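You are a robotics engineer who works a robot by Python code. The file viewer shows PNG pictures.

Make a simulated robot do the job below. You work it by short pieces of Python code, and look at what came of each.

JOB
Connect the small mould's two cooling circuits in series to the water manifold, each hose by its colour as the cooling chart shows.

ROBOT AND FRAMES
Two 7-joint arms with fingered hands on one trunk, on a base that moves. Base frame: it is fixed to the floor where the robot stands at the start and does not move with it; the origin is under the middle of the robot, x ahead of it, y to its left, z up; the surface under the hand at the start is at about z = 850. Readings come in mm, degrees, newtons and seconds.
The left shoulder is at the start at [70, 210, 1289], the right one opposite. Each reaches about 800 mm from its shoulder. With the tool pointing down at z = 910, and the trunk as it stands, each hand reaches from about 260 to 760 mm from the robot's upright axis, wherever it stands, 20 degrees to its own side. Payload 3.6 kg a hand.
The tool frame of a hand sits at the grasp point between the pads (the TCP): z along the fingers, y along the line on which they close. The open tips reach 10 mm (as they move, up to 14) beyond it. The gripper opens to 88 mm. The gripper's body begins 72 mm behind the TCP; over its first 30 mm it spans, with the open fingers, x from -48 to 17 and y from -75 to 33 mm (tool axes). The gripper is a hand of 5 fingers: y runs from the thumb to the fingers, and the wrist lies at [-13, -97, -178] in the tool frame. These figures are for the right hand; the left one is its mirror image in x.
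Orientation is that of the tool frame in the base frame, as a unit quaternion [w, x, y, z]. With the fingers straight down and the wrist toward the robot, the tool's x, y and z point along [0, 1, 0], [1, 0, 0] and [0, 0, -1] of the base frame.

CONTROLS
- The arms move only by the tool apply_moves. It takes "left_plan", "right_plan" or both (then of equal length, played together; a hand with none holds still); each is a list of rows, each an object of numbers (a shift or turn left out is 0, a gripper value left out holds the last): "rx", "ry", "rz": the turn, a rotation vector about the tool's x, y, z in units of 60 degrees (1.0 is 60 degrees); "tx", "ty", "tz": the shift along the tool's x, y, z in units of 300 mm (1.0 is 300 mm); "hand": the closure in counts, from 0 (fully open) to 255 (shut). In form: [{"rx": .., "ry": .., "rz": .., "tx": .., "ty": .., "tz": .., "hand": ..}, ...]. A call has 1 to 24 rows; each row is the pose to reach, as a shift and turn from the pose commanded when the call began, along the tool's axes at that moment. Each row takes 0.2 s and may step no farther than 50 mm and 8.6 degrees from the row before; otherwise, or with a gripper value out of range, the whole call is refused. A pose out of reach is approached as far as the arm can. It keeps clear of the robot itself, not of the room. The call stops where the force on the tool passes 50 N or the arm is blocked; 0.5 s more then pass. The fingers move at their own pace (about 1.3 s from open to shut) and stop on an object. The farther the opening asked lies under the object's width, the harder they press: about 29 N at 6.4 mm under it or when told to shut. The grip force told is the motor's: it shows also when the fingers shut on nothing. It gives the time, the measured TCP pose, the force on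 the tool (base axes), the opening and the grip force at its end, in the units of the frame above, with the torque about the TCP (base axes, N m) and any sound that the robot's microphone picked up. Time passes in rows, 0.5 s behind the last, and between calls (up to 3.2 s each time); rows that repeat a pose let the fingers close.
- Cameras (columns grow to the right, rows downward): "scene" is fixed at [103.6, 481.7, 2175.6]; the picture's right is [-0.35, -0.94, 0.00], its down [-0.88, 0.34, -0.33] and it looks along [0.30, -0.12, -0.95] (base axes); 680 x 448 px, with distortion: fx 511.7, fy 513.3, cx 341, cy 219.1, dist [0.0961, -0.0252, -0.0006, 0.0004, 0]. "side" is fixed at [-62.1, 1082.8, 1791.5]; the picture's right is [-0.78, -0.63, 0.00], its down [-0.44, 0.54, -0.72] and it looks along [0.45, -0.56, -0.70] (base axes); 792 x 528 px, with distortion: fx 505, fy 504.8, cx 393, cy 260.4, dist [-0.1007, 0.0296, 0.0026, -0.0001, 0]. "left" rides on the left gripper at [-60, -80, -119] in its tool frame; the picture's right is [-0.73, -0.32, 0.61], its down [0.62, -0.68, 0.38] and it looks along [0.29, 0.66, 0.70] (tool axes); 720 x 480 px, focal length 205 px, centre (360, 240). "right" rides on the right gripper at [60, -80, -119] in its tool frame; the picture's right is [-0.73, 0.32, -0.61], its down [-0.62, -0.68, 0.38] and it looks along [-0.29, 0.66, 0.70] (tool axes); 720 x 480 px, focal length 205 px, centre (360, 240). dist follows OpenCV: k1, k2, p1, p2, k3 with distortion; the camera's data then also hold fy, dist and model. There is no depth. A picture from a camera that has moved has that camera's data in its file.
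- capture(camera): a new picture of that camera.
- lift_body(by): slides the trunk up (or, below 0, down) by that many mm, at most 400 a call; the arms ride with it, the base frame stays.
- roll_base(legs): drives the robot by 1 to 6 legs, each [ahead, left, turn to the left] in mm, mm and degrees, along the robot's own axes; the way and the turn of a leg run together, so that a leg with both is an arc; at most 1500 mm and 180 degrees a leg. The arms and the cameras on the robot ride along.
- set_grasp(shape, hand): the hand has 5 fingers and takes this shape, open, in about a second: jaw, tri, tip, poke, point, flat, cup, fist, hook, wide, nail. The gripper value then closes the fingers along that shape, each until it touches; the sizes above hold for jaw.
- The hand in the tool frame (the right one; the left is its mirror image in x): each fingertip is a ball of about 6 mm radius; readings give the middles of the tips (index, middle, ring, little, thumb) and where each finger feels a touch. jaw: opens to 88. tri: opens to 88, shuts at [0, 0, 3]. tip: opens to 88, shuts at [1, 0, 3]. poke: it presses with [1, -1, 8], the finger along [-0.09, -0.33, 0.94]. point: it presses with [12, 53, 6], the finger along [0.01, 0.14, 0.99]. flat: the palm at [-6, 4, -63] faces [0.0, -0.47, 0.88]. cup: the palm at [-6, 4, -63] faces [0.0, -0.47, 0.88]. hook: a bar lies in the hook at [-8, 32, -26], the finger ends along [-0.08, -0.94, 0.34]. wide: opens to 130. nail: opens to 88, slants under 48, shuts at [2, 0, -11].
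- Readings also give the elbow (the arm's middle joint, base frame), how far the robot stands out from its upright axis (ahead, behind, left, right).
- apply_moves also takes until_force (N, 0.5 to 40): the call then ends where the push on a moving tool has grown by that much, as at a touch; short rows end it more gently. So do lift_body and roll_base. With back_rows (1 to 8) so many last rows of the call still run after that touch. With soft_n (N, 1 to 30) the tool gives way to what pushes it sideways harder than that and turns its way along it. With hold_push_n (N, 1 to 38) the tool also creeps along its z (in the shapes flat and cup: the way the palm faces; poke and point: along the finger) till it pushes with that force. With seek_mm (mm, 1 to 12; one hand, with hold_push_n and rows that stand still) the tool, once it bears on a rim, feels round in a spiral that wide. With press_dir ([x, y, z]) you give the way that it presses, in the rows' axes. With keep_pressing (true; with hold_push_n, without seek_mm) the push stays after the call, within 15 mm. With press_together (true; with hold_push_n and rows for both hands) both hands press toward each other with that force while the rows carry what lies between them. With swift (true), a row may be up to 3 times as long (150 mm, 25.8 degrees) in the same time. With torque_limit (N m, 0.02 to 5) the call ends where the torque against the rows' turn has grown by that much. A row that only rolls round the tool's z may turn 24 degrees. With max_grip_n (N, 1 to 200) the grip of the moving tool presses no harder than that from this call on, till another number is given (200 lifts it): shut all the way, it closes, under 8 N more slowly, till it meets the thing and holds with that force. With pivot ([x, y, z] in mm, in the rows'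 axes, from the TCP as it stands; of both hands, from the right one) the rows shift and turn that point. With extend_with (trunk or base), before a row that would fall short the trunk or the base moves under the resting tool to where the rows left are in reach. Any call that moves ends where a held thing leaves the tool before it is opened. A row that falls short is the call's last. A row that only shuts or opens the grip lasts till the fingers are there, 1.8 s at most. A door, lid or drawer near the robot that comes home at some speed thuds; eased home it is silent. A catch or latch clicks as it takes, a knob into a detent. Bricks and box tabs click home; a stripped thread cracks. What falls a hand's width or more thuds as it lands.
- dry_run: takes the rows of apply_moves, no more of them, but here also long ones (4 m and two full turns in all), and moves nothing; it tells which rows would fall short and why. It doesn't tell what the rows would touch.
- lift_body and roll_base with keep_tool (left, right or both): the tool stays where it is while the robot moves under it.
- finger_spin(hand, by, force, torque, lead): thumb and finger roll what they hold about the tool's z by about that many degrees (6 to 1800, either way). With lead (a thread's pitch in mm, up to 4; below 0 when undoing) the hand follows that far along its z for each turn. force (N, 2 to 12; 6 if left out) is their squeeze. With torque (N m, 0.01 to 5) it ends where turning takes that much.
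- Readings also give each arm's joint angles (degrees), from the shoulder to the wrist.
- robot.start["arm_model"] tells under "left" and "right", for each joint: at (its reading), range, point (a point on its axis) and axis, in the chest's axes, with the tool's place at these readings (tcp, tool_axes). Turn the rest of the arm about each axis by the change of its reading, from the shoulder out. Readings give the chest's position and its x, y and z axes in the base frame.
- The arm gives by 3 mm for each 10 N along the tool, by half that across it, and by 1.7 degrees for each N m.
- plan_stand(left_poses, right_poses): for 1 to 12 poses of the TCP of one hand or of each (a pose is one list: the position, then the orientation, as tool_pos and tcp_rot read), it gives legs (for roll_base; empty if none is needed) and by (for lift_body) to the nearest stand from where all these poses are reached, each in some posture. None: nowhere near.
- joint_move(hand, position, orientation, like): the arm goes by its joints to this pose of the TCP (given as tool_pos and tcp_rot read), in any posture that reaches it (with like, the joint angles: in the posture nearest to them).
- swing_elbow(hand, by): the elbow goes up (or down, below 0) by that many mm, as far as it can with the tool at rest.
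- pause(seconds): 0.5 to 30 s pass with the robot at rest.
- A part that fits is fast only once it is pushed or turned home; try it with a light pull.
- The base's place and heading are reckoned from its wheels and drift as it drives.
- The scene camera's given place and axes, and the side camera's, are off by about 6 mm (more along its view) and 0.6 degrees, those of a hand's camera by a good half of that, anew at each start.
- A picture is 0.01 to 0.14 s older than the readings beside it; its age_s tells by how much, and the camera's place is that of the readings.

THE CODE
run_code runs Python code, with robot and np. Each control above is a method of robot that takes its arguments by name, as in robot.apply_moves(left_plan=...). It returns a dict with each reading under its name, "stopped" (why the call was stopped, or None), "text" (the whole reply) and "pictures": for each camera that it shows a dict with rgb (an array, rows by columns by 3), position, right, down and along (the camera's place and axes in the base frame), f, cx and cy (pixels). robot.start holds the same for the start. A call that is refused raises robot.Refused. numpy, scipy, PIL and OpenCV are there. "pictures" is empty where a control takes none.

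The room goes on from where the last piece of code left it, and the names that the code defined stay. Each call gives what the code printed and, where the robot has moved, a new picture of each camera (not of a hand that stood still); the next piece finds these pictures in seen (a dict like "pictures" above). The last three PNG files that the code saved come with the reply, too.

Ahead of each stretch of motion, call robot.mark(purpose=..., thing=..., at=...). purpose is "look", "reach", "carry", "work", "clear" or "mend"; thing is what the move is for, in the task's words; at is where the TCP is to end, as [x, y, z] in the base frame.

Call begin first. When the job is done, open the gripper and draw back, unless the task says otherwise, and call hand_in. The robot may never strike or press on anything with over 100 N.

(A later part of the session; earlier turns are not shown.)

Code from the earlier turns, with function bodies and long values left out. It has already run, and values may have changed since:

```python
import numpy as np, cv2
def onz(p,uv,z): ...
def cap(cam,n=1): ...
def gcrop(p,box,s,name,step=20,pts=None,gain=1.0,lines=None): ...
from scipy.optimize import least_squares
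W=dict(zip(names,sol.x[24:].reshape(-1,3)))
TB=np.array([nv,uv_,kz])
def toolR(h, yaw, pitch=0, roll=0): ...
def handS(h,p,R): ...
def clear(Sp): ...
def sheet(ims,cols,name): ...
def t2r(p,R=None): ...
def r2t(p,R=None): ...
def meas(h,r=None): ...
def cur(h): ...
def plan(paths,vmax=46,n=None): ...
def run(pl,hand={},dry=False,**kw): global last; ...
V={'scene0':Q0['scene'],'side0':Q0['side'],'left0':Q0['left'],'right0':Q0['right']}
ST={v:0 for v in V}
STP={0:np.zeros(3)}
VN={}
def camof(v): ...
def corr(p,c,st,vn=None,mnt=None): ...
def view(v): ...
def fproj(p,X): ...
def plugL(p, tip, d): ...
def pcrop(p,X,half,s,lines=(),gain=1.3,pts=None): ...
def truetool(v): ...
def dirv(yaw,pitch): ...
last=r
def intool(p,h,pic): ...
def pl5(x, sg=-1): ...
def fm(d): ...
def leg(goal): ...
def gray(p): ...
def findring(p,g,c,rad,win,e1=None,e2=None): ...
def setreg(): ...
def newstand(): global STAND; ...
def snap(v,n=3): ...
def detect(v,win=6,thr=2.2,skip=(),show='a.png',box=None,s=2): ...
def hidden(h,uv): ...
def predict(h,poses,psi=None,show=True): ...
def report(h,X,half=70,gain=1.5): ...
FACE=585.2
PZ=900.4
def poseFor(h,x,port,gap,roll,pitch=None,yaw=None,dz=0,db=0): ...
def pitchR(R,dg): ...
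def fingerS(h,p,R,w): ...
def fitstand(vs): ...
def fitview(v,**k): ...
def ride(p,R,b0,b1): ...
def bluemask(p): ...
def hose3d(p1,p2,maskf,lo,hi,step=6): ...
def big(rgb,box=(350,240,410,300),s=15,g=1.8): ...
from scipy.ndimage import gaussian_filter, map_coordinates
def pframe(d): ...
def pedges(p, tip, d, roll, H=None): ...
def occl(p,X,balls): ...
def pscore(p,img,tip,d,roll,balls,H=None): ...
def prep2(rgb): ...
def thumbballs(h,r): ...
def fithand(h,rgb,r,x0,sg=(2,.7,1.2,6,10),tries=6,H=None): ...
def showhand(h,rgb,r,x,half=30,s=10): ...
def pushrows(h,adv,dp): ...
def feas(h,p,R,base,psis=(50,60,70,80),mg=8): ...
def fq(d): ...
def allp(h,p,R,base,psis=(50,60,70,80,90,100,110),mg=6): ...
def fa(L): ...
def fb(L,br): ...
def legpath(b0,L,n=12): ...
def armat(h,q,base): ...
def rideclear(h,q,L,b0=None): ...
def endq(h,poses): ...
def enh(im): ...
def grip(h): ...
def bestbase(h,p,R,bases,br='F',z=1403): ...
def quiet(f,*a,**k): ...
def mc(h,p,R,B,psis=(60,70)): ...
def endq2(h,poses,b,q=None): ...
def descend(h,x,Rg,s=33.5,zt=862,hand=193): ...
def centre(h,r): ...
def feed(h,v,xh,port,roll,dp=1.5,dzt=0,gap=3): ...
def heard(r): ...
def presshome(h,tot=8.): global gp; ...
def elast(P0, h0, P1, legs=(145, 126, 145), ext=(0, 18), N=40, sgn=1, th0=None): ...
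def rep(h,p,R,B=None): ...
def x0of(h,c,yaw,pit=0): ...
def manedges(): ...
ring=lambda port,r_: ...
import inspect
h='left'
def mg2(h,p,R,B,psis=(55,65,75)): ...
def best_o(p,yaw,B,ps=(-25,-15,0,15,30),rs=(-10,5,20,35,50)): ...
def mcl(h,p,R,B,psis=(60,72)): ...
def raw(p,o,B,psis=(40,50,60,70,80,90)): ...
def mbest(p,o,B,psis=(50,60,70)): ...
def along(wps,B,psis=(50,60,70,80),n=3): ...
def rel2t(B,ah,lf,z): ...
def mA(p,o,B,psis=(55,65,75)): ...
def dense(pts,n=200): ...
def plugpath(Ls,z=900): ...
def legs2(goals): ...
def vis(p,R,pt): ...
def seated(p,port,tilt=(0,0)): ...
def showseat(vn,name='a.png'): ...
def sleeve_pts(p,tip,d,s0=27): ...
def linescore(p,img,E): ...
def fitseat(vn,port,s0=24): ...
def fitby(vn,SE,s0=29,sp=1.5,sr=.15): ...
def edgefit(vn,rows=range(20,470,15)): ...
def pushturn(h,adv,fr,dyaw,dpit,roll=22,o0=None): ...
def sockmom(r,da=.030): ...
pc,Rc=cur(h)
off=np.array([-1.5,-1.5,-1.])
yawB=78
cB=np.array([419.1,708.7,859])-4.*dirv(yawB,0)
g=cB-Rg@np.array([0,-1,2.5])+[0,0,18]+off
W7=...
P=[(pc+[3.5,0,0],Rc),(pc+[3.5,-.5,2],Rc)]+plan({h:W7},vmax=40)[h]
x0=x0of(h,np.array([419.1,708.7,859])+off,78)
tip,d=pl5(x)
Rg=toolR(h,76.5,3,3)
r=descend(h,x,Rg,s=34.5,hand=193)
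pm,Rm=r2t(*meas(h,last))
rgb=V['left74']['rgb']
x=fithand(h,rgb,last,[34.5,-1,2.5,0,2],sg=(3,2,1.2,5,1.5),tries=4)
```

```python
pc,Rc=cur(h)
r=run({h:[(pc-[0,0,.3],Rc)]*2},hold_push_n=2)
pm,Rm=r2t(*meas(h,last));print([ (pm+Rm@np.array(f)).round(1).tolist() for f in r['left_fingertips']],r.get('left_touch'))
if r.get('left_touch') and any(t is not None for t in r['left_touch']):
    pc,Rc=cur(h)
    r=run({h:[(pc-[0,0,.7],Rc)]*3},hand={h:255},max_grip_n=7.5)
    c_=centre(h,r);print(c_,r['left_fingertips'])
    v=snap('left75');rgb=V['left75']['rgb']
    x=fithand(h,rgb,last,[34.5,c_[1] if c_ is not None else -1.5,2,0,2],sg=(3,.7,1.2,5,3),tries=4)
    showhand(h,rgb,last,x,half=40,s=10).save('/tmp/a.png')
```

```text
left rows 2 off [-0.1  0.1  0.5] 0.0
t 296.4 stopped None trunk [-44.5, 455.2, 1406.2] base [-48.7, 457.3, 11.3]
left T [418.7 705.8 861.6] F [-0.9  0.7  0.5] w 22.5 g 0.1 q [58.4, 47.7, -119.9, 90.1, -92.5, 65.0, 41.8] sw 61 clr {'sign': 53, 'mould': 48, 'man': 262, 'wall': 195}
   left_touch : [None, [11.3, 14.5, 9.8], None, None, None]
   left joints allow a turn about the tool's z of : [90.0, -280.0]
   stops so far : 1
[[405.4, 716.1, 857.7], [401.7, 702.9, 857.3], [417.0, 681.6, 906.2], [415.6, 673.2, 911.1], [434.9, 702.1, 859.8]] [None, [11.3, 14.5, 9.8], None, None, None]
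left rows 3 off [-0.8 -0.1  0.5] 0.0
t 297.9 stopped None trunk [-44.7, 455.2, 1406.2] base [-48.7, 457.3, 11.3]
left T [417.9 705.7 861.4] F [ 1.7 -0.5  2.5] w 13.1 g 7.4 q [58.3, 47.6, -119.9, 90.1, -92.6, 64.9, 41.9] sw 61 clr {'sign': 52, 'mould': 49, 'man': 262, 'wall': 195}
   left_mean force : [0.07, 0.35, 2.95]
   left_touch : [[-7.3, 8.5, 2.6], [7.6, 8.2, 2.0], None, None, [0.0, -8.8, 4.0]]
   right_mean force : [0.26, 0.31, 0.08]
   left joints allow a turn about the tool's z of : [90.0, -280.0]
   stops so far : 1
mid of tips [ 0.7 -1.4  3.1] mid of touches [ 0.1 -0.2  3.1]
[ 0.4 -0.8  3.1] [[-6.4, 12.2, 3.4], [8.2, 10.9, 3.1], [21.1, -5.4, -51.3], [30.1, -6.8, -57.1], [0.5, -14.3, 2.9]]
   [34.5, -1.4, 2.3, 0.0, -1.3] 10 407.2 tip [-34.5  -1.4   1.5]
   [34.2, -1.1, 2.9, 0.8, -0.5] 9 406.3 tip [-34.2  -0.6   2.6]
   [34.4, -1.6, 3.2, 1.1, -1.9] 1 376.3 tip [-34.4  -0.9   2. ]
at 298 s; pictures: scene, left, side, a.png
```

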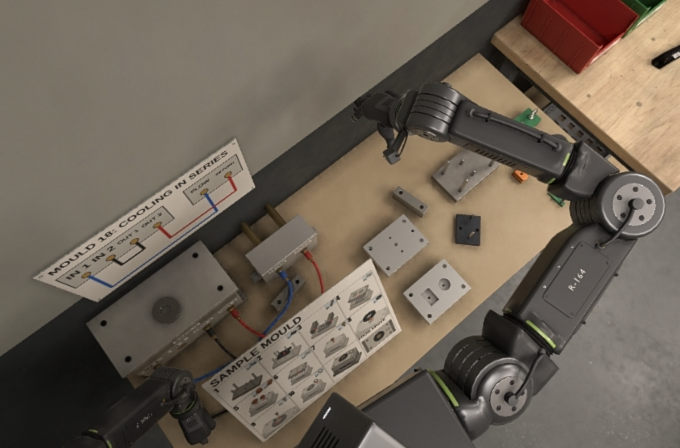

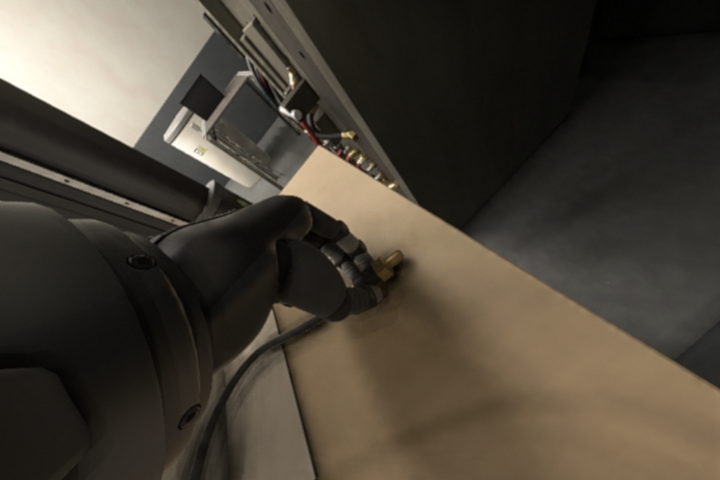

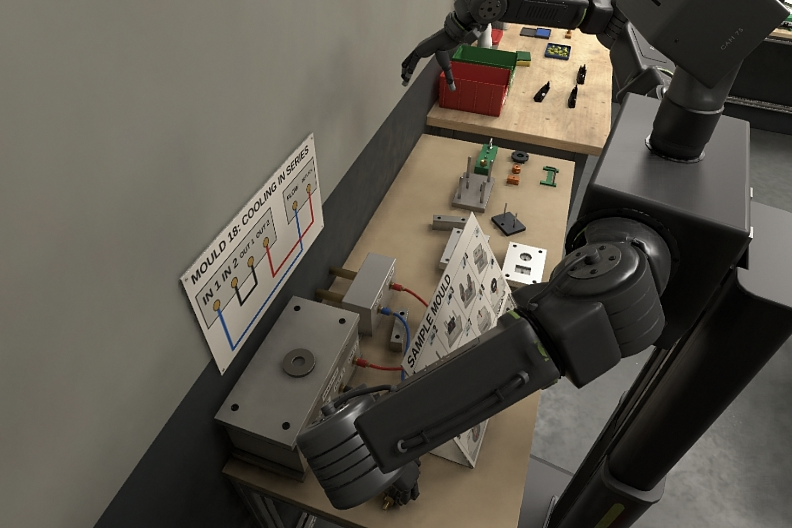

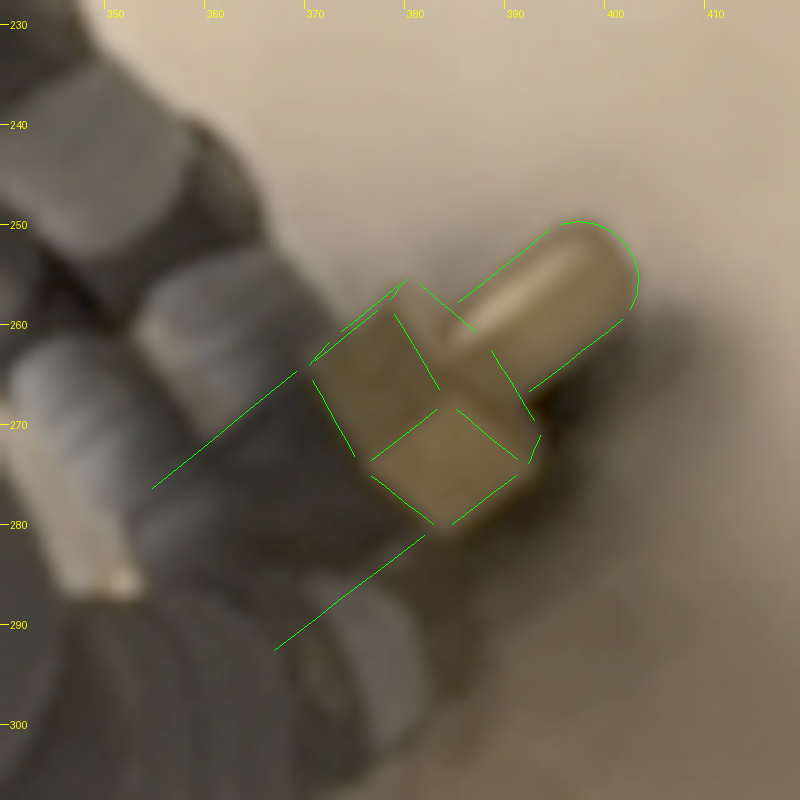

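```python
tip,d=pl5(x);off=np.array([-1.5,-1.5,-1.])
for o in[(0,-1,22),(0,1.5,22),(0,4,22),(0,1.5,27),(0,4,27)]:
    R_=toolR(h,*o);dd=R_@d
    print(o,'plug yaw/pitch',np.degrees([np.arctan2(dd[1],dd[0]),np.arcsin(dd[2])]).round(1),[{k:round(v_) for k,v_ in clear(handS(h,np.array([FACE+k,627.5,900.4+dz])-R_@tip,R_)).items() if k in('sign','mould')} for k,dz in((-20,16),(4,0),(14,0))],vis(np.array([FACE-20,627.5,916])-R_@tip,R_,tip))
Rp=toolR(h,0,1.5,25);pp=np.array([FACE-19,627.5,PZ+15])-Rp@tip;pc,Rc=cur(h)
W8=[(pc+[1,0,22],Rc),(np.array([437,706,922.]),toolR(h,68,2,9)),(np.array([480,692,945.]),toolR(h,38,1.5,21)),(np.array([516,652,940.]),toolR(h,10,1.5,26)),(pp+off,Rp)]
P=plan({h:W8},vmax=28)[h];print(len(P));predict(h,P[::2])
```

```text
(0, -1, 22) plug yaw/pitch [0.1 0.2] [{'sign': 28, 'mould': 36}, {'sign': 52, 'mould': 11}, {'sign': 62, 'mould': 1}] 2.8
(0, 1.5, 22) plug yaw/pitch [1.  2.5] [{'sign': 20, 'mould': 37}, {'sign': 45, 'mould': 14}, {'sign': 55, 'mould': 4}] 6.2
(0, 4, 22) plug yaw/pitch [2.  4.9] [{'sign': 12, 'mould': 38}, {'sign': 37, 'mould': 17}, {'sign': 47, 'mould': 7}] 9.5
(0, 1.5, 27) plug yaw/pitch [1.3 2.4] [{'sign': 23, 'mould': 38}, {'sign': 47, 'mould': 14}, {'sign': 56, 'mould': 4}] 6.3
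(0, 4, 27) plug yaw/pitch [2.4 4.7] [{'sign': 15, 'mould': 40}, {'sign': 39, 'mould': 17}, {'sign': 49, 'mould': 7}] 9.6
20
0 [419.  705.8 871.8] 61 [  59.6   48.5 -120.1   91.6  -92.1   65.9   42.1] 15 arm 61 {'sign': 49, 'mould': 52, 'man': 265, 'wall': 194}
1 [429.6 705.9 911.7] 61 [  68.1   52.9 -124.4  101.9  -95.9   66.5   43.1] 14 arm 56 {'sign': 31, 'mould': 68, 'man': 284, 'wall': 198}
2 [444.9 705.5 928.8] 61 [  72.7   54.8 -126.9  106.7 -100.8   66.3   39.5] 15 arm 61 {'sign': 28, 'mould': 70, 'man': 295, 'wall': 201}
3 [457.5 702.4 937.9] 61 [  75.4   55.6 -128.5  109.5 -105.5   65.9   34.6] 15 arm 64 {'sign': 27, 'mould': 72, 'man': 301, 'wall': 193}
4 [469.5 697.3 943.4] 61 [  77.2   56.2 -129.6  111.5 -110.4   64.9   29.6] 16 arm 66 {'sign': 27, 'mould': 74, 'man': 305, 'wall': 185}
5 [481.4 691.2 945. ] 61 [  77.9   56.6 -130.1  112.4 -115.1   63.4   23.8] 17 arm 67 {'sign': 28, 'mould': 74, 'man': 302, 'wall': 177}
6 [493.1 681.5 944.4] 57 [  82.4   53.2 -135.8  111.6 -115.7   59.3   17.9] 11 arm 66 {'sign': 27, 'mould': 70, 'man': 291, 'wall': 166}
7 [504.8 667.4 942.7] 53 [  85.8   48.9 -140.7  110.4 -116.3   54.7   12.6] 6 arm 63 {'sign': 25, 'mould': 62, 'man': 276, 'wall': 156}
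8 [516.9 650.7 939.6] 53 [  85.5   46.5 -140.2  108.4 -117.5   53.     5.4] 7 arm 58 {'sign': 24, 'mould': 53, 'man': 258, 'wall': 147}
9 [527.9 631.7 919.5] 53 [  81.9   41.2 -138.7  102.8 -117.8   52.2   -0.4] 8 arm 43 {'sign': 20, 'mould': 42, 'man': 233, 'wall': 138}
at 298 s; pictures: none, as the robot has not moved
```

```python
Rp=toolR(h,1,0.5,25);pp=np.array([FACE-19,627.5,PZ+13])-Rp@tip
W8=[(pc+[1,1,22],Rc),(np.array([438,710,920.]),toolR(h,68,1.5,9)),(np.array([482,695,942.]),toolR(h,38,.5,21)),(np.array([518,654,938.]),toolR(h,10,.5,26)),(pp+off,Rp)]
P=plan({h:W8},vmax=30)[h];print(len(P),predict(h,P,show=False))
robot.mark(purpose='carry',thing='black hose plug to IN 2',at=list(t2r(*P[-1])[0]))
r=run({h:P},max_grip_n=9);c_=centre(h,r);print(r['left_fingertips'])
v=snap('left76');rgb=V['left76']['rgb'];detect('left76',win=10,show='a.png')
x=fithand(h,rgb,last,[34.5,c_[1],2.5,0,-1],sg=(3,.7,1.2,5,6),tries=5)
showhand(h,rgb,last,x,half=40,s=10).save('/tmp/b.png')
```

```text
19 23.104050123480405
left rows 19 off [ 0.5 -0.3  1.3] 0.19
t 303.0 stopped None trunk [-44.2, 455.4, 1405.7] base [-48.7, 457.3, 11.3]
left T [530.6 626.9 914.2] F [-0.9  0.7  0.2] w 13.0 g 9.1 q [72.2, 46.2, -124.2, 101.6, -120.9, 60.4, -7.7] sw 65 clr {'sign': 23, 'mould': 36, 'man': 227, 'wall': 134}
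   left_touch : [[-8.9, 7.8, 1.5], [7.7, 8.5, 2.2], None, None, [-0.4, -9.1, 2.6]]
   left joints allow a turn about the tool's z of : [40.0, -320.0]
   stops so far : 1
mid of tips [ 0.1 -0.8  2.9] mid of touches [-0.5 -0.5  2.2]
[[-7.5, 11.5, 3.2], [8.2, 10.9, 3.1], [21.3, -2.9, -55.3], [31.1, -3.8, -59.3], [-0.1, -12.7, 2.7]]

   [33.3, -1.1, 2.8, 0.5, 1.1] 9 417.0 tip [-33.3  -0.7   3.5]
   [33.3, -1.1, 2.9, 0.8, 1.4] 9 416.9 tip [-33.2  -0.6   3.7]
   [33.3, -1.0, 3.0, 0.4, 0.9] 9 416.9 tip [-33.3  -0.7   3.5]
at 303 s; pictures: scene, left, side, a.png, b.png
```

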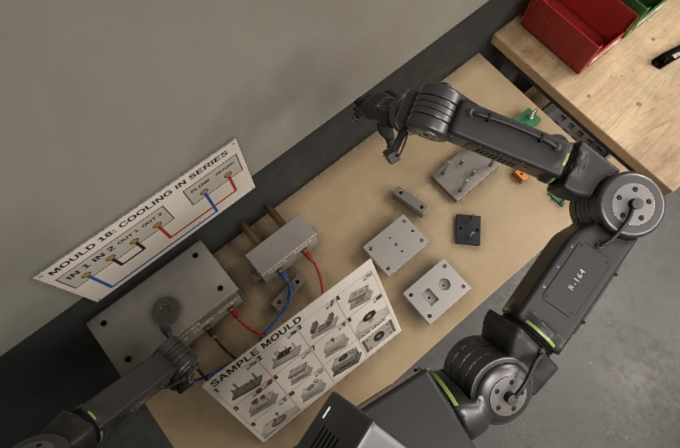

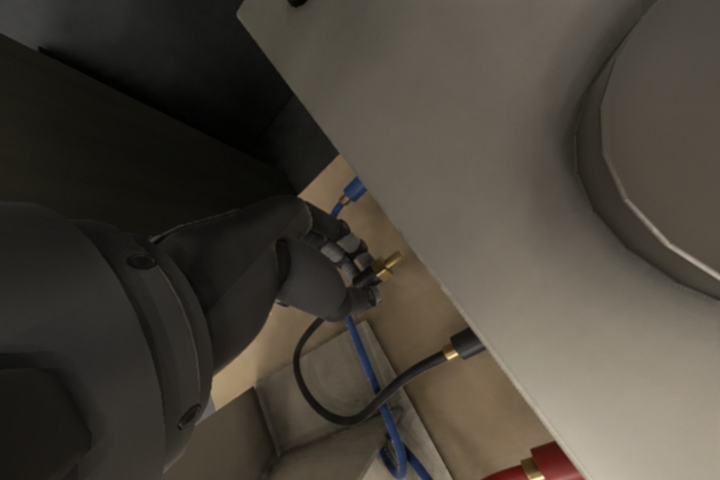

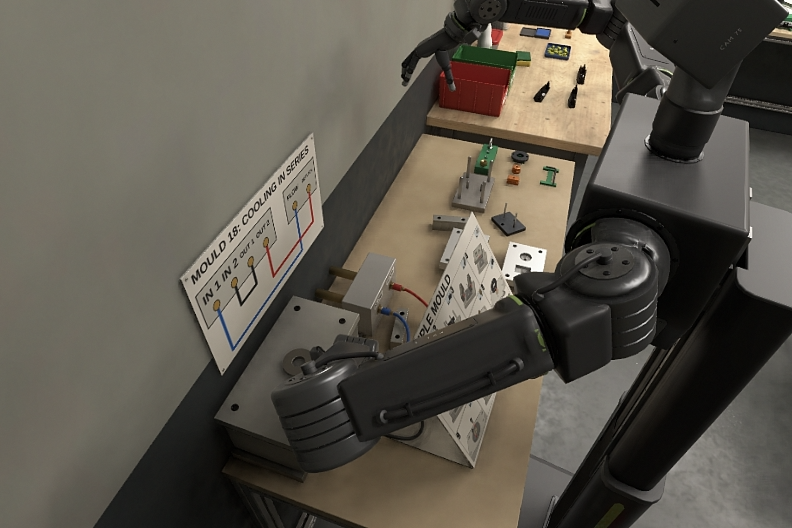

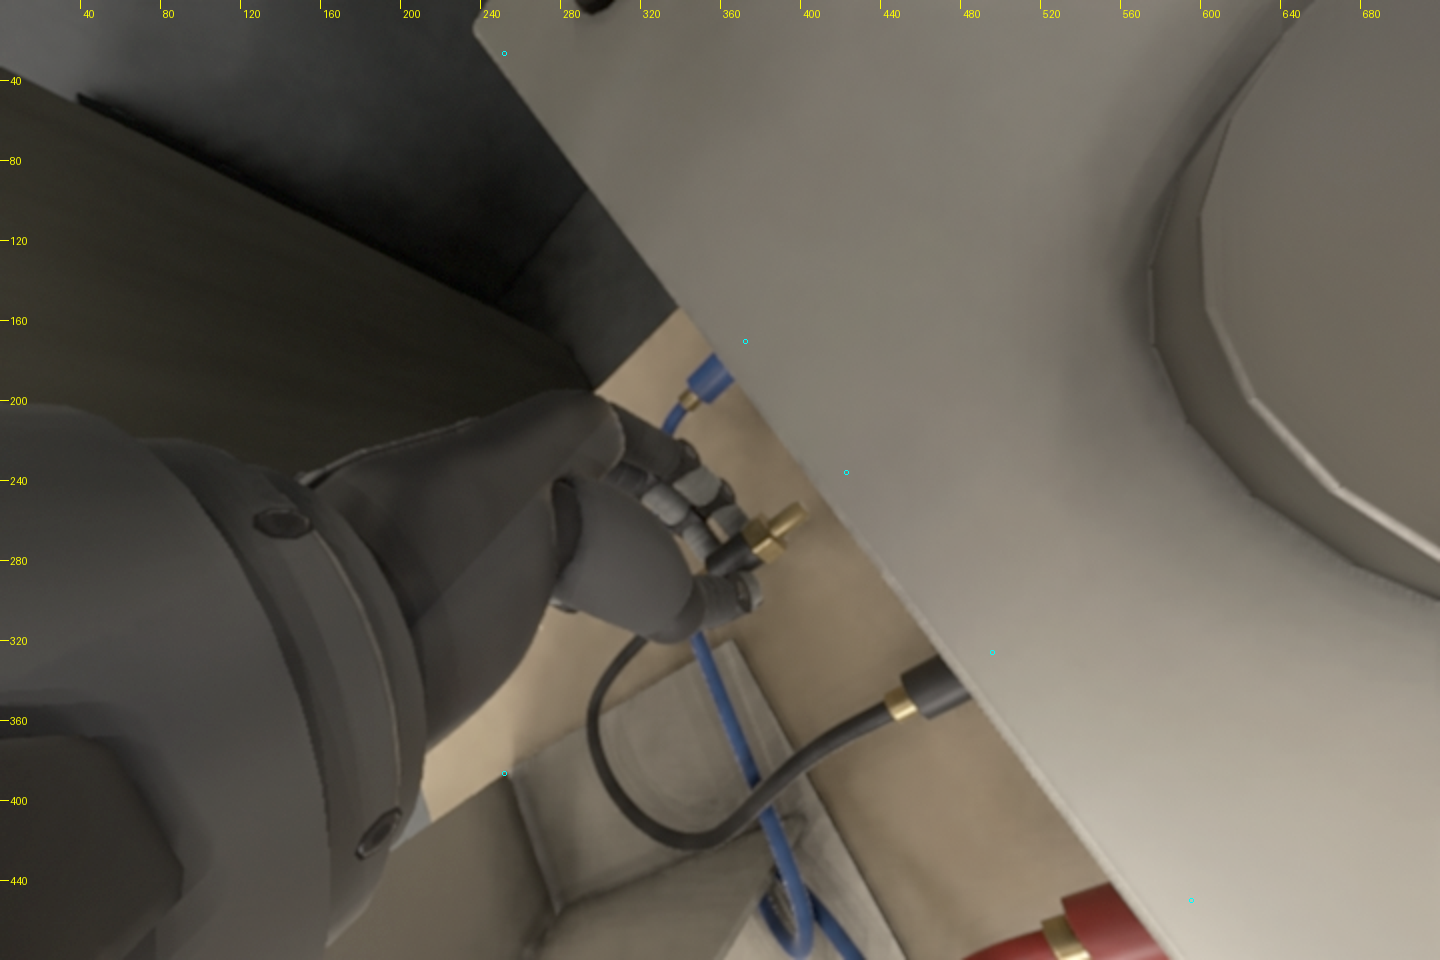

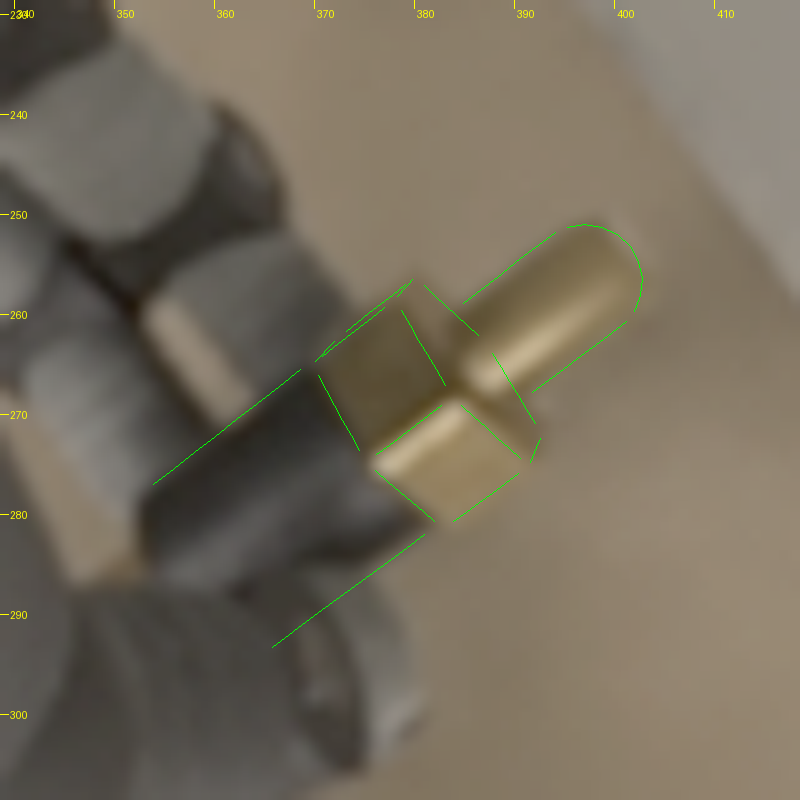

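```python
fitby('left76',{'OUT1':(0,0,0),'IN1':(0,0,0)},s0=30)
p=view('left76');ims=[]
edge=fproj(p,np.array([TB.T@np.array([FACE,b_,1004.]) for b_ in np.linspace(500,742,200)]))
for port in('OUT2','OUT1','IN1'):
    tip_,d_=seated(p,port);ims.append(pcrop(p,tip_-d_*38,30,10,plugL(p,tip_,d_)+[edge],gain=1.6))
sheet(ims,3,'a.png')
x=np.array([33.3,-1.1,2.9,0.5,1.1,9]);tip,d=pl5(x)
pt,Rt=truetool('left76');print('tip',pt+Rt@tip,(Rt@d).round(3).tolist());edgefit('left76')
for uv in[(575,140),(578,170),(594,210),(625,245),(680,283)]: print('ring foot',(TB@onz(p,uv,1004)).round(1))
for z in(1010,1013,1016): print('ring top',z,[(TB@onz(p,uv,z)).round(1)[:2].tolist() for uv in[(601,110),(603,155),(626,200),(670,245)]])
```

```text
left76 shift [1.7 0.9 0.5] [0.0, -0.0, -0.02] 2808 tool [533.5 629.6 914.9]
tip [566.9 627.9 912.4] [1.0, 0.018, -0.011]
left76 cam [ 590.5  606.8 1056.3] edge a 584.01 [584.0, 584.0, 584.1, 584.1, 584.0, 583.9, 584.1, 584.0, 584.2, 583.2, 580.2, 579.8, 584.0, 584.0, 584.0, 584.0, 584.0, 584.0, 584.1, 584.1, 584.0, 584.0, 584.1, 584.0, 584.0, 583.9]
ring foot [ 624.1  612.9 1004. ]
ring foot [ 620.6  607.9 1004. ]
ring foot [ 617.3  600.3 1004. ]
ring foot [ 616.4  592.8 1004. ]
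ring foot [ 617.4  584.2 1004. ]
ring top 1010 [[626.0, 613.8], [621.2, 607.6], [618.3, 599.9], [617.3, 591.7]]
ring top 1013 [[623.8, 613.4], [619.3, 607.6], [616.6, 600.4], [615.7, 592.7]]
ring top 1016 [[621.6, 613.0], [617.5, 607.6], [615.0, 600.9], [614.1, 593.7]]
at 303 s; pictures: a.png
```

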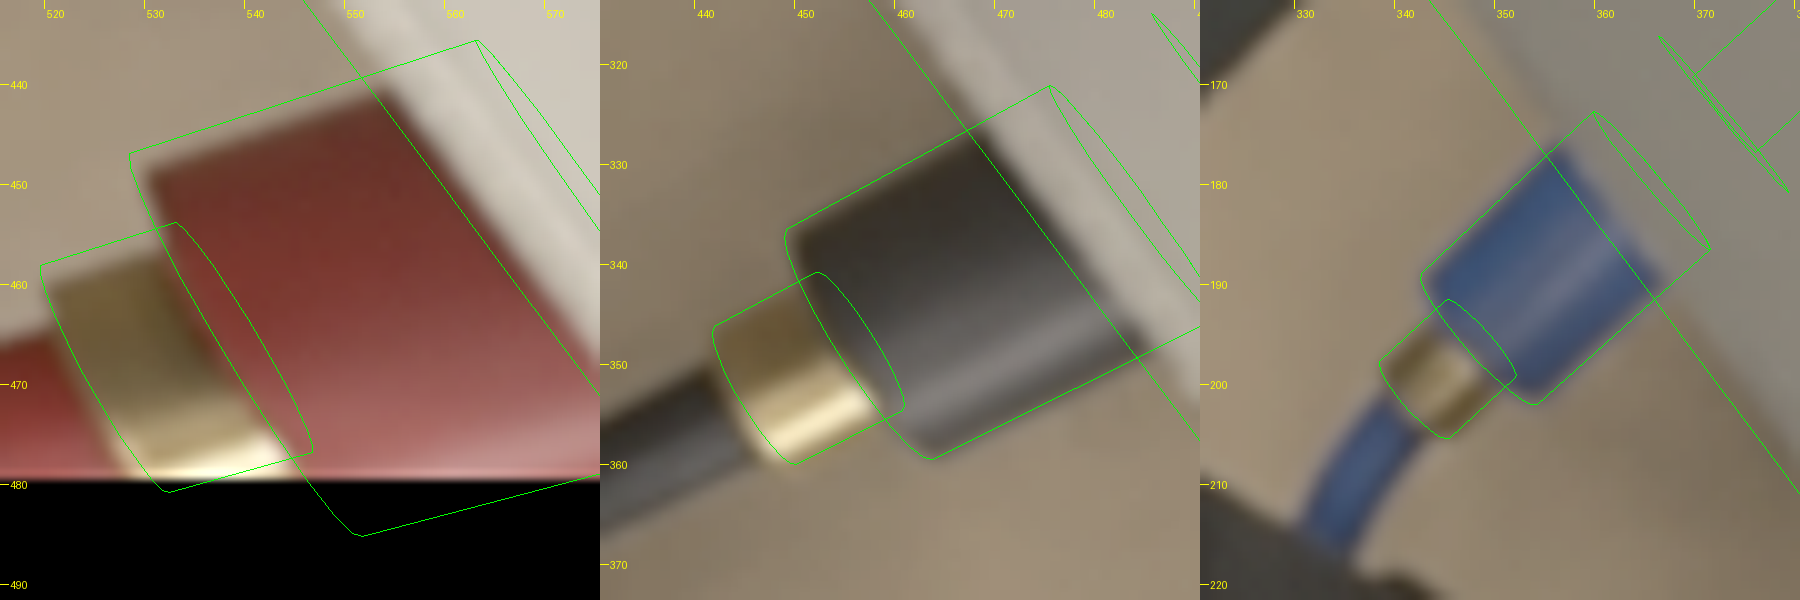

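```python
robot.mark(purpose='carry',thing='black hose plug into IN 2',at=list(t2r(np.array([554,627,901.]),np.eye(3))[0]))
r=feed(h,'left76',x,'IN2',25,dp=1.5);print(centre(h,r),r['left_fingertips'])
v=snap('left77');ea=edgefit('left77');pt,Rt=truetool('left77');print('tip uncorrected',pt+Rt@tip,'a by edge',(pt+Rt@tip)[0]+FACE-ea+.4)
```

```text
tip now [566.9 627.9 912.4] off [-3.4 -2.4 -2. ]
yaw -1.1 pitch 2.6 plug dir [1.0, -0.0, 0.02]
left rows 9 off [-5.7  2.2  0.7] 0.34
t 305.4 stopped stopped in row 8 (left hand): the force on the tool changed by as much as was asked; the commanded pose now lies on the row's line, as far along as the tool got trunk [-44.5, 454.5, 1406.5] base [-48.8, 457.3, 11.3]
left T [551.8 629.6 900.6] F [-1.8  0.1  0.3] w 13.6 g 9.1 q [71.1, 43.4, -124.7, 96.0, -121.4, 57.7, -9.0] sw 63 clr {'sign': 40, 'mould': 18, 'man': 224, 'wall': 117}
   left_touch : [[-6.2, 7.9, 2.1], [7.7, 7.9, 2.0], None, None, [0.5, -10.1, 3.4]]
   left joints allow a turn about the tool's z of : [40.0, -330.0]
   stops so far : 1
   stopped in row 8 (left hand) : the force on the tool changed by as much as was asked; the commanded pose now lies on the row's line, as far along as the tool got
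tip by reading [585.2 627.6 899. ]
mid of tips [ 0.5 -0.6  2.9] mid of touches [ 0.6 -1.1  2.7]
[ 0.6 -0.9  2.8] [[-5.9, 11.9, 3.0], [8.2, 10.9, 3.1], [21.3, -2.9, -55.3], [31.1, -3.8, -59.3], [-0.1, -12.7, 2.7]]
left77 cam [ 604.8  606.1 1044.2] edge a 584.08 [586.0, 584.1, 584.1, 584.1, 584.1, 584.1, 584.1, 584.1, 584.1, 584.1, 584.1, 584.1, 584.1, 584.1, 583.9, 584.1, 583.9, 583.9, 584.1, 583.9, 583.9, 583.9, 583.9, 583.9, 583.9, 583.9, 583.9, 583.9, 583.9]
tip uncorrected [584.  627.8 899.3] a by edge 585.5318314510245
at 305 s; pictures: scene, left, side
```

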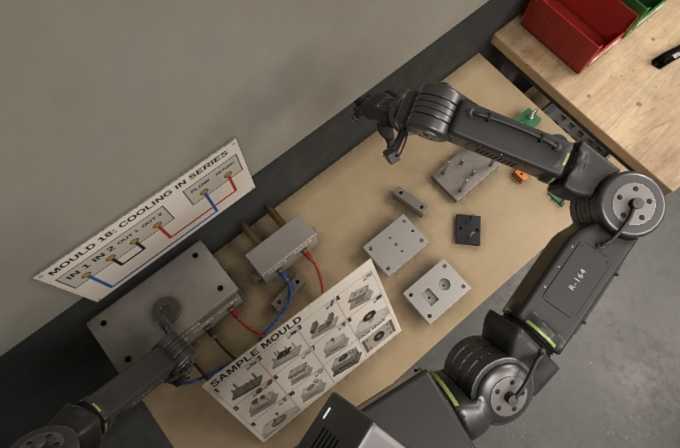

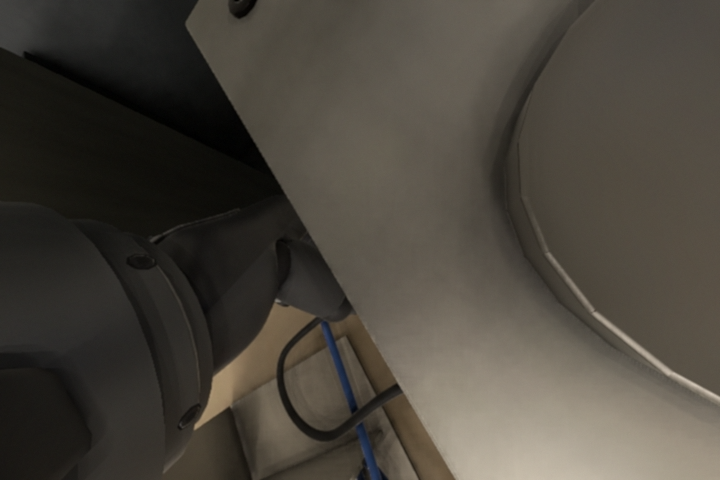

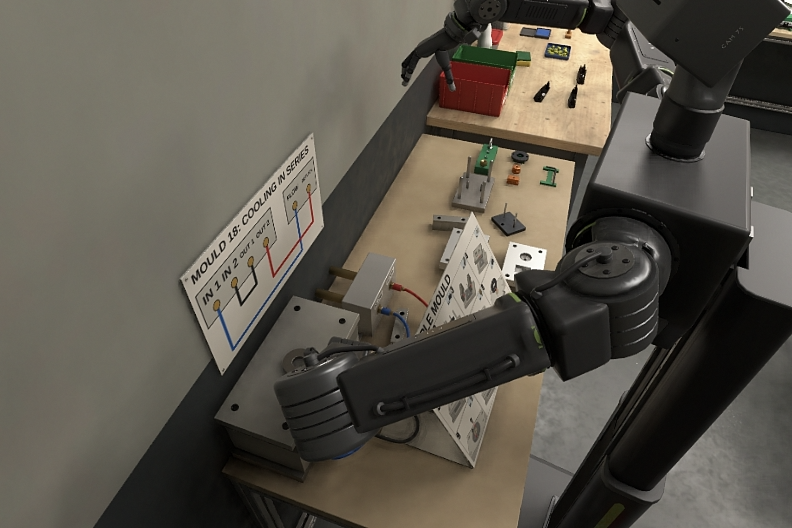

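```python
def ringpts(p,pts,z=1012):
    g=gray(p);out=[]
    for (u,v_) in pts:
        us=np.arange(u-12,u+12,.25);pr=map_coordinates(g,[np.full_like(us,v_),us],order=1);out.append((us[pr.argmax()],v_))
    return np.array([(TB@onz(p,uv,z))[:2] for uv in out]),out
p76=view('left76');p77=view('left77')
sheet([gcrop(V['left76'],(520,0,720,320),3,None,step=20,gain=1.3),gcrop(V['left77'],(480,60,720,420),3,None,step=20,gain=1.3),gcrop(V['left77'],(170,0,290,60),5,None,step=10,gain=1.5)],3,'a.png')
```

```text
at 305 s; pictures: none, as the robot has not moved
```

```python
import os
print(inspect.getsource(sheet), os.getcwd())
sheet([gcrop(V['left76'],(520,0,720,320),3,None,step=20,gain=1.3),gcrop(V['left77'],(480,60,720,420),3,None,step=20,gain=1.3),gcrop(V['left77'],(170,0,290,60),5,None,step=10,gain=1.5)],3,'d.png')
```

```text
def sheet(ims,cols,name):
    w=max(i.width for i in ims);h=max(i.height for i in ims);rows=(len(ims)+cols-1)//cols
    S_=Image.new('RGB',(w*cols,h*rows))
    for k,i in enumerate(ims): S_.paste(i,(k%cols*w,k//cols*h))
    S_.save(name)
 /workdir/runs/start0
at 305 s; pictures: none, as the robot has not moved
```

View /workdir/runs/start0/d.png

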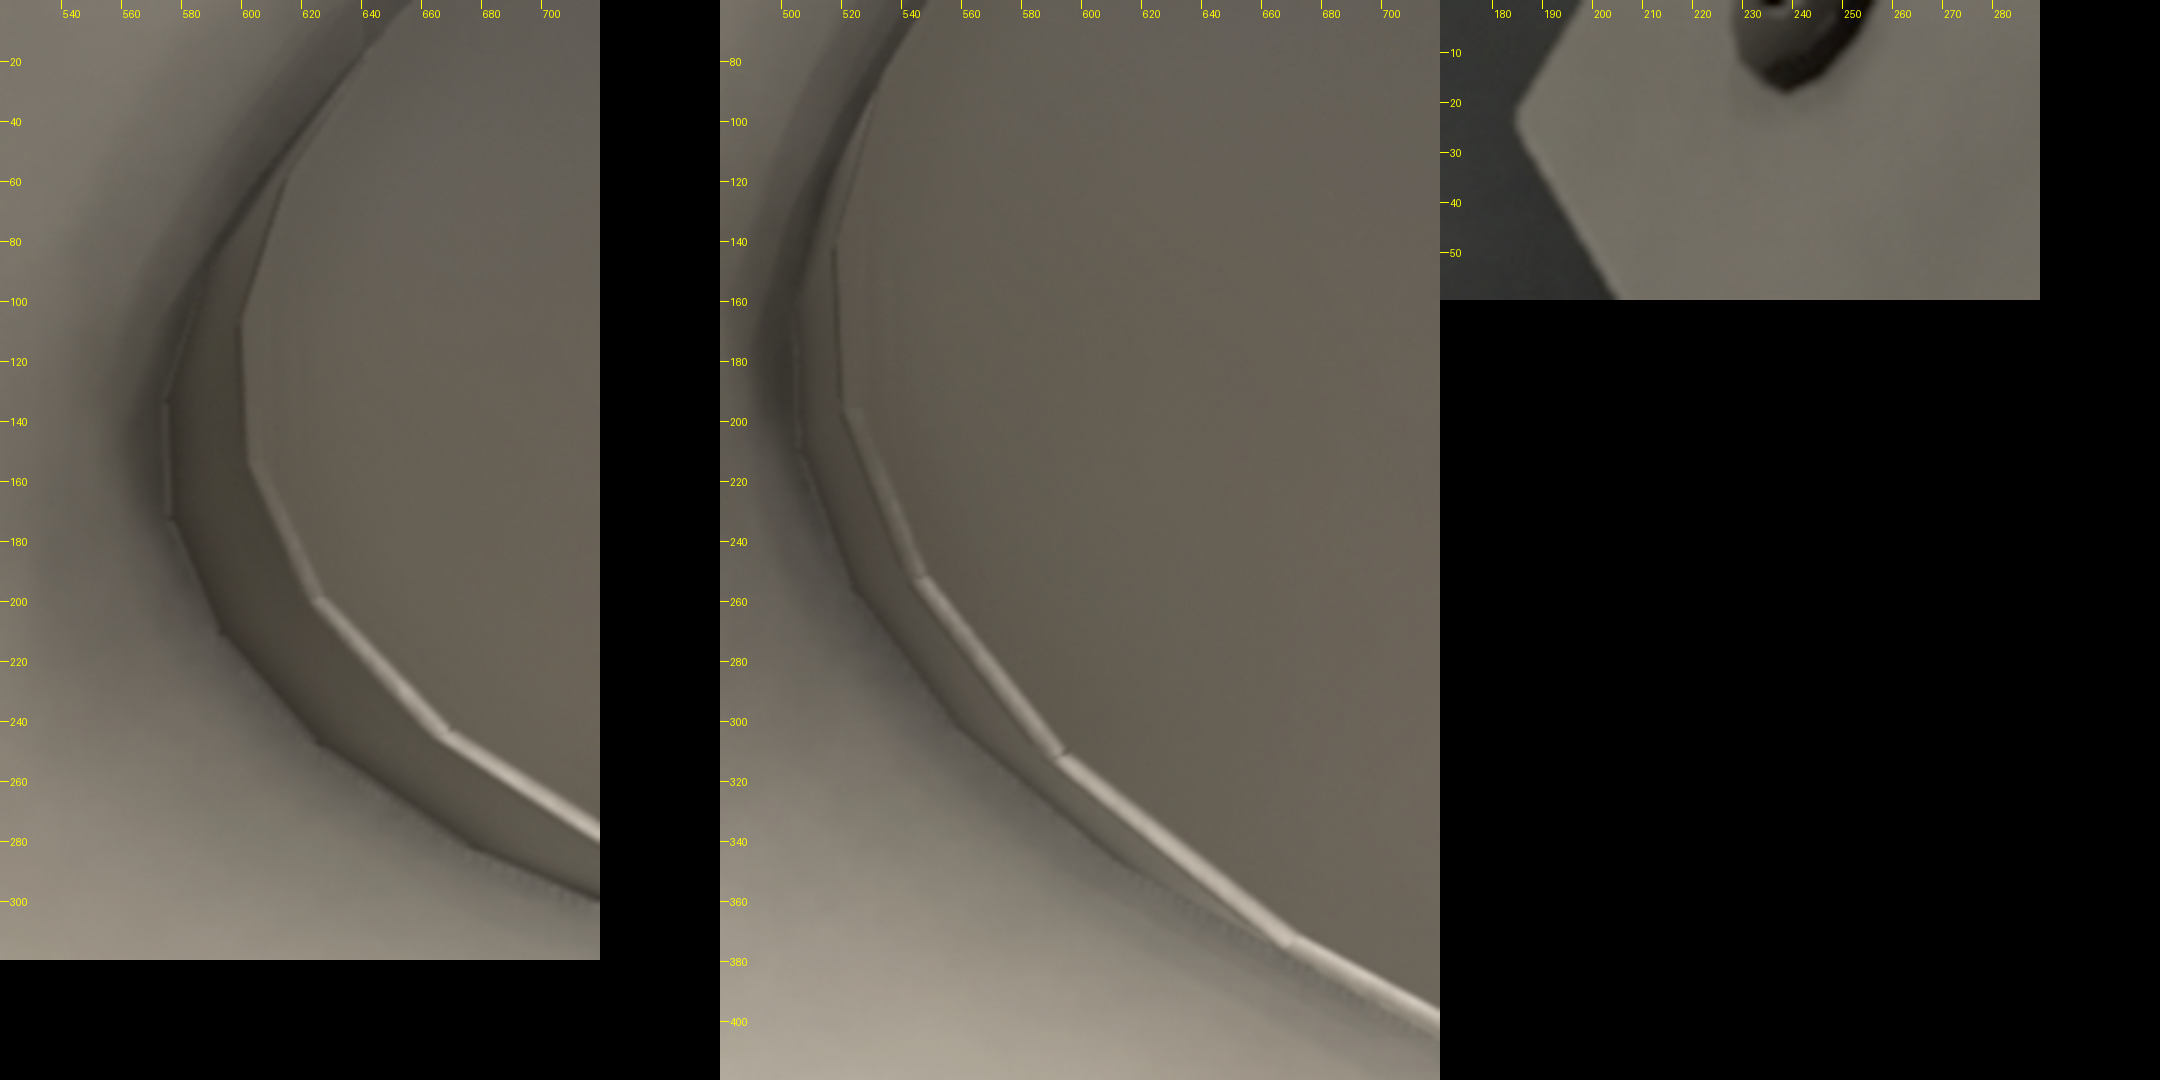

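```python
f76=[(576,172.5),(593.5,211),(625.5,247.5)];f77=[(506,210),(524.5,257),(560,303)]
t76=[(599.5,107),(602,155),(624.5,199.5),(666,245)];t77=[(517,142),(520,196),(544.5,252),(591,312.5)]
Xf=np.array([onz(p76,uv,1004) for uv in f76]);print((Xf@TB.T).round(1))
zt=least_squares(lambda z:(np.array([onz(p76,uv,z[0]) for uv in t76[1:]])-Xf)[:,:2].ravel(),[1012.]).x[0];print(zt)
Xr=np.r_[Xf,[onz(p76,uv,zt) for uv in t76]];uvr=np.array(f77+t77)
for k_,X_ in enumerate(Xr): W['ring%d'%k_]=X_
def fitpts(vn,X,uv,sp=1.5,sr=.12):
    f=lambda u:np.r_[((fproj(corr(V[vn],camof(vn),STP[ST[vn]],u),X)-uv)/0.8).ravel(),(u[:3]-VN['left76'][:3])/sp,np.degrees(u[3:])/sr]
    s=least_squares(f,np.zeros(6),x_scale=[1,1,1,.003,.003,.003]);VN[vn]=s.x;print(vn,'shift',TB@s.x[:3],'res',(s.fun[:-6]*.8).round(1).tolist(),'tool',truetool(vn)[0])
fitpts('left77',Xr,uvr)
pt,Rt=truetool('left77');print('tip',pt+Rt@tip,(Rt@d).round(3).tolist())
r=robot.pause(seconds=0.5) if False else last
print(last['left_contact_force'],last['left_wrist_torque'])
pD=cap('side',3);pS=cap('scene',3);sheet([gcrop(pS,(150,320,230,400),8,None,step=10,gain=1.6),gcrop(V['left77'],(260,280,420,460),4,None,step=20,gain=1.6)],2,'a.png')
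```

```text
[[ 620.1  607.7 1004. ]
 [ 617.2  600.2 1004. ]
 [ 616.1  592.4 1004. ]]
1011.690716555468
left77 shift [2.6 0.2 0.9] res [-0.1, 0.3, 0.0, -0.8, -1.2, -1.2, 0.4, -1.4, 0.5, 1.4, 0.4, 0.8, -0.1, 0.5] tool [553.3 630.4 901.8]
tip [586.7 628.2 900.2] [1.0, 0.002, 0.019]
[-1.7, -0.5, 0.3] [0.0, 0.0, 0.01]
at 305 s; pictures: a.png
```

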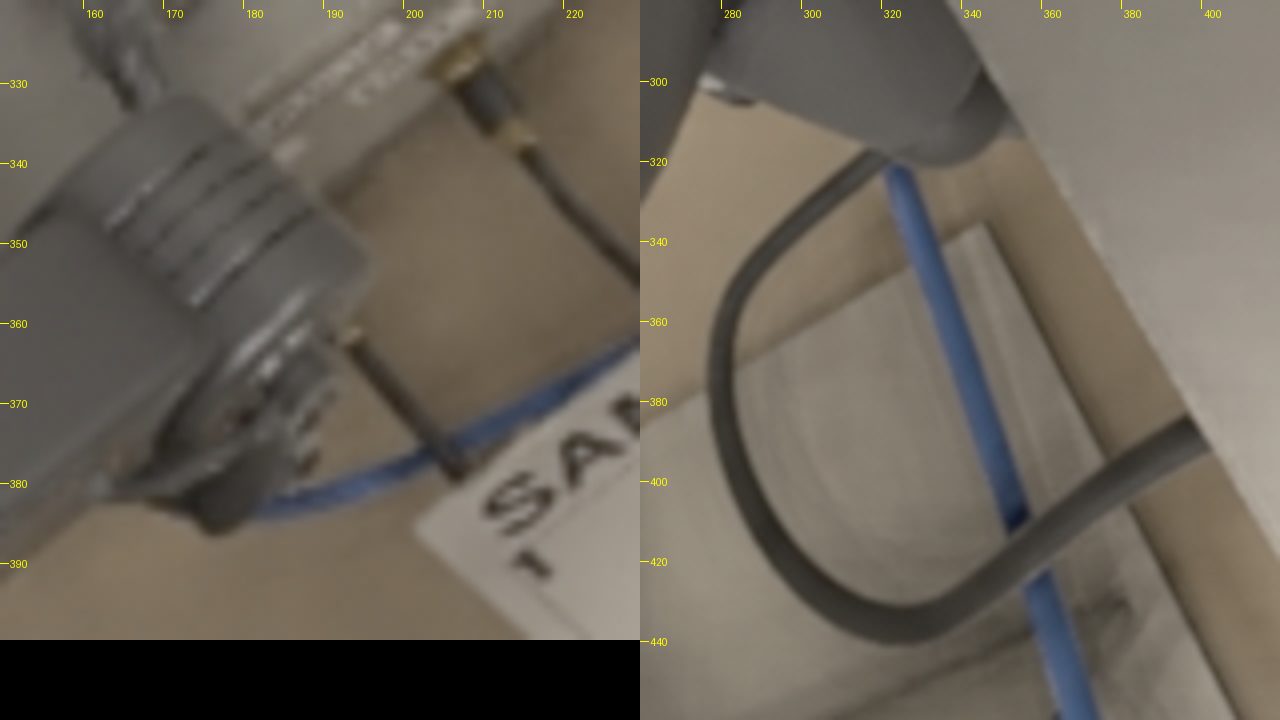

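```python
gp=np.array([0,-1.,2.8]);pc,Rc=cur(h);a0=r2t(*meas(h,last))[0][0]
robot.mark(purpose='work',thing='black hose plug in IN 2',at=list(t2r(pc+[13,0,0],Rc)[0]))
P=[(p_+[0,-.8*f_,.6*f_],R_) for (p_,R_),f_ in zip(pushrows(h,(1.5,3.5,5.5),(.3,.7,1)),(.7,1,1))]
r=run({h:P},max_grip_n=14)
print('advance',r2t(*meas(h,r))[0][0]-a0,centre(h,r),r['left_fingertips'],heard(r));sockmom(r,.032)
v=snap('left78');ea=edgefit('left78');pt,Rt=truetool('left78');print('tip uncorrected',pt+Rt@tip,'a by edge',(pt+Rt@tip)[0]+FACE-ea+.4)
```

```text
left rows 3 off [-2.6 -0.3  0.5] 0.29
t 306.3 stopped None trunk [-44.9, 453.9, 1406.3] base [-48.8, 457.3, 11.3]
left T [554.6 628.6 901.7] F [-3.6  1.1 -0.3] w 11.1 g 14.3 q [71.1, 43.4, -124.4, 95.8, -121.9, 57.7, -8.3] sw 64 clr {'sign': 39, 'mould': 16, 'man': 223, 'wall': 116}
   left_touch : [[-6.8, 7.8, 2.5], [7.7, 7.9, 3.5], None, None, [0.9, -8.4, 2.6]]
   left joints allow a turn about the tool's z of : [40.0, -340.0]
   stops so far : 1
mid of tips [ 0.4 -0.5  2.6] mid of touches [ 0.7 -0.3  2.8]
advance 2.810867221190506 [ 0.5 -0.4  2.7] [[-7.3, 12.4, 3.5], [6.9, 10.8, 2.8], [21.3, -2.9, -55.3], [31.1, -3.8, -59.3], [0.9, -12.7, 2.0]] None
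F [-3.6  1.1 -0.3] moment at socket [-0.01, 0.03, -0.0]
left78 cam [ 606.6  605.6 1046.8] edge a 583.83 [588.0, 583.7, 583.5, 583.7, 583.7, 583.6, 583.7, 583.8, 583.6, 583.7, 583.8, 583.7, 583.8, 583.9, 583.9, 583.8, 583.9, 583.9, 584.0, 583.9, 583.8, 583.9, 583.8, 583.8, 583.9, 583.9, 583.9, 583.9, 584.0]
tip uncorrected [587.9 627.1 901.6] a by edge 589.6525607051271
at 306 s; pictures: scene, left, side
```

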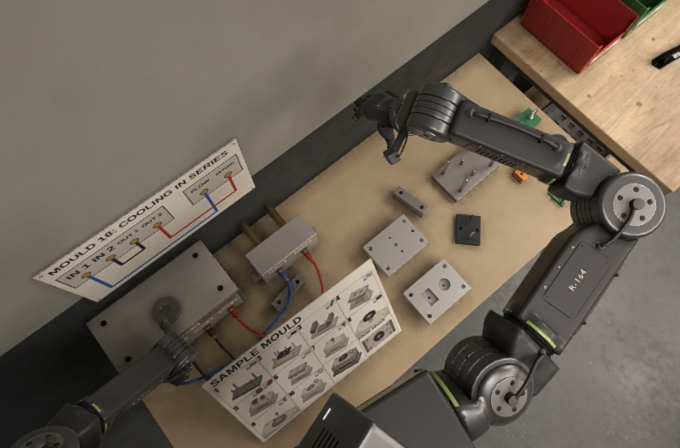

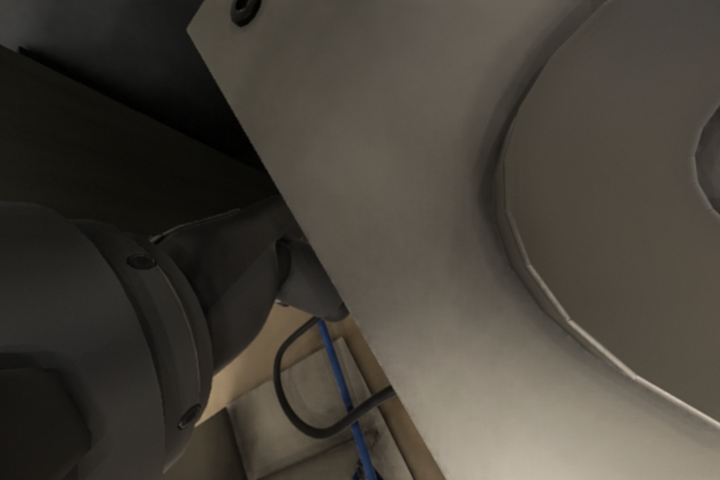

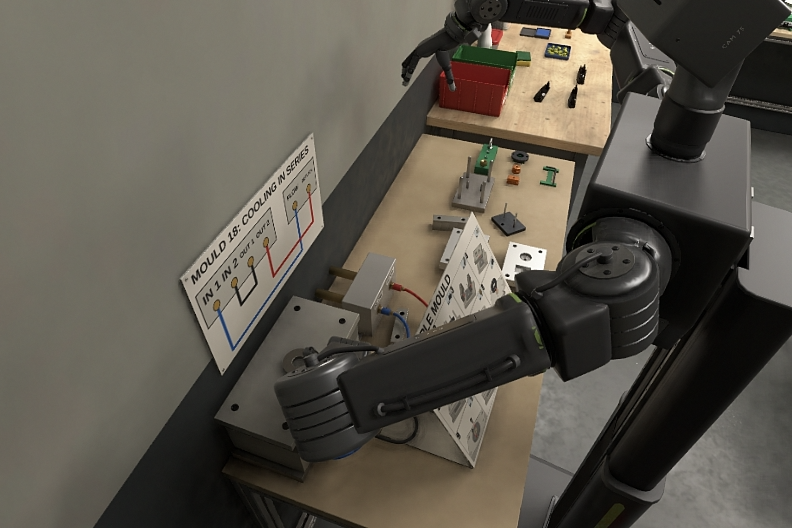

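```python
P=[(p_+[0,-.8*f_,.5*f_],R_) for (p_,R_),f_ in zip(pushrows(h,(2,5,8,11,14,17),(.5,1.2,2,2.6,3,3)),(.2,.4,.6,.8,1,1))]
r=run({h:P},max_grip_n=23)
print('advance',r2t(*meas(h,r))[0][0]-a0,centre(h,r),r['left_fingertips'],heard(r));sockmom(r,.027)
pm,Rm=r2t(*meas(h,last));print([ (pm+Rm@np.array(f)).round(1).tolist() for f in r['left_fingertips']])
```

```text
left rows 6 off [-7.5 -1.   0.1] 0.59
t 308.1 stopped None trunk [-46.9, 453.8, 1406.2] base [-48.8, 457.3, 11.3]
left T [566.5 627.1 901.8] F [-13.8   3.4  -1.7] w 9.4 g 23.3 q [70.7, 42.8, -123.7, 94.0, -123.2, 57.1, -6.7] sw 64 clr {'sign': 43, 'mould': 7, 'man': 220, 'wall': 109}
   left_touch : [[-6.0, 8.3, 2.5], [10.8, 8.5, 3.1], None, None, [4.1, -7.5, 3.4]]
   left joints allow a turn about the tool's z of : [40.0, -340.0]
   heard : snap
   stops so far : 1
mid of tips [2.8 0.1 2.6] mid of touches [3.2 0.5 3.1]
advance 14.751703927393578 [3.  0.3 2.9] [[-5.6, 10.7, 3.2], [9.9, 10.9, 3.4], [21.3, -2.9, -55.3], [31.1, -3.8, -59.3], [3.5, -10.7, 2.0]] snap
F [-13.8   3.4  -1.7] moment at socket [0.05, 0.0, -0.03]
[[572.5, 635.7, 894.9], [557.1, 635.2, 893.2], [539.7, 646.8, 950.9], [529.5, 647.3, 953.9], [563.2, 616.4, 904.2]]
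at 308 s; pictures: scene, left, side
```

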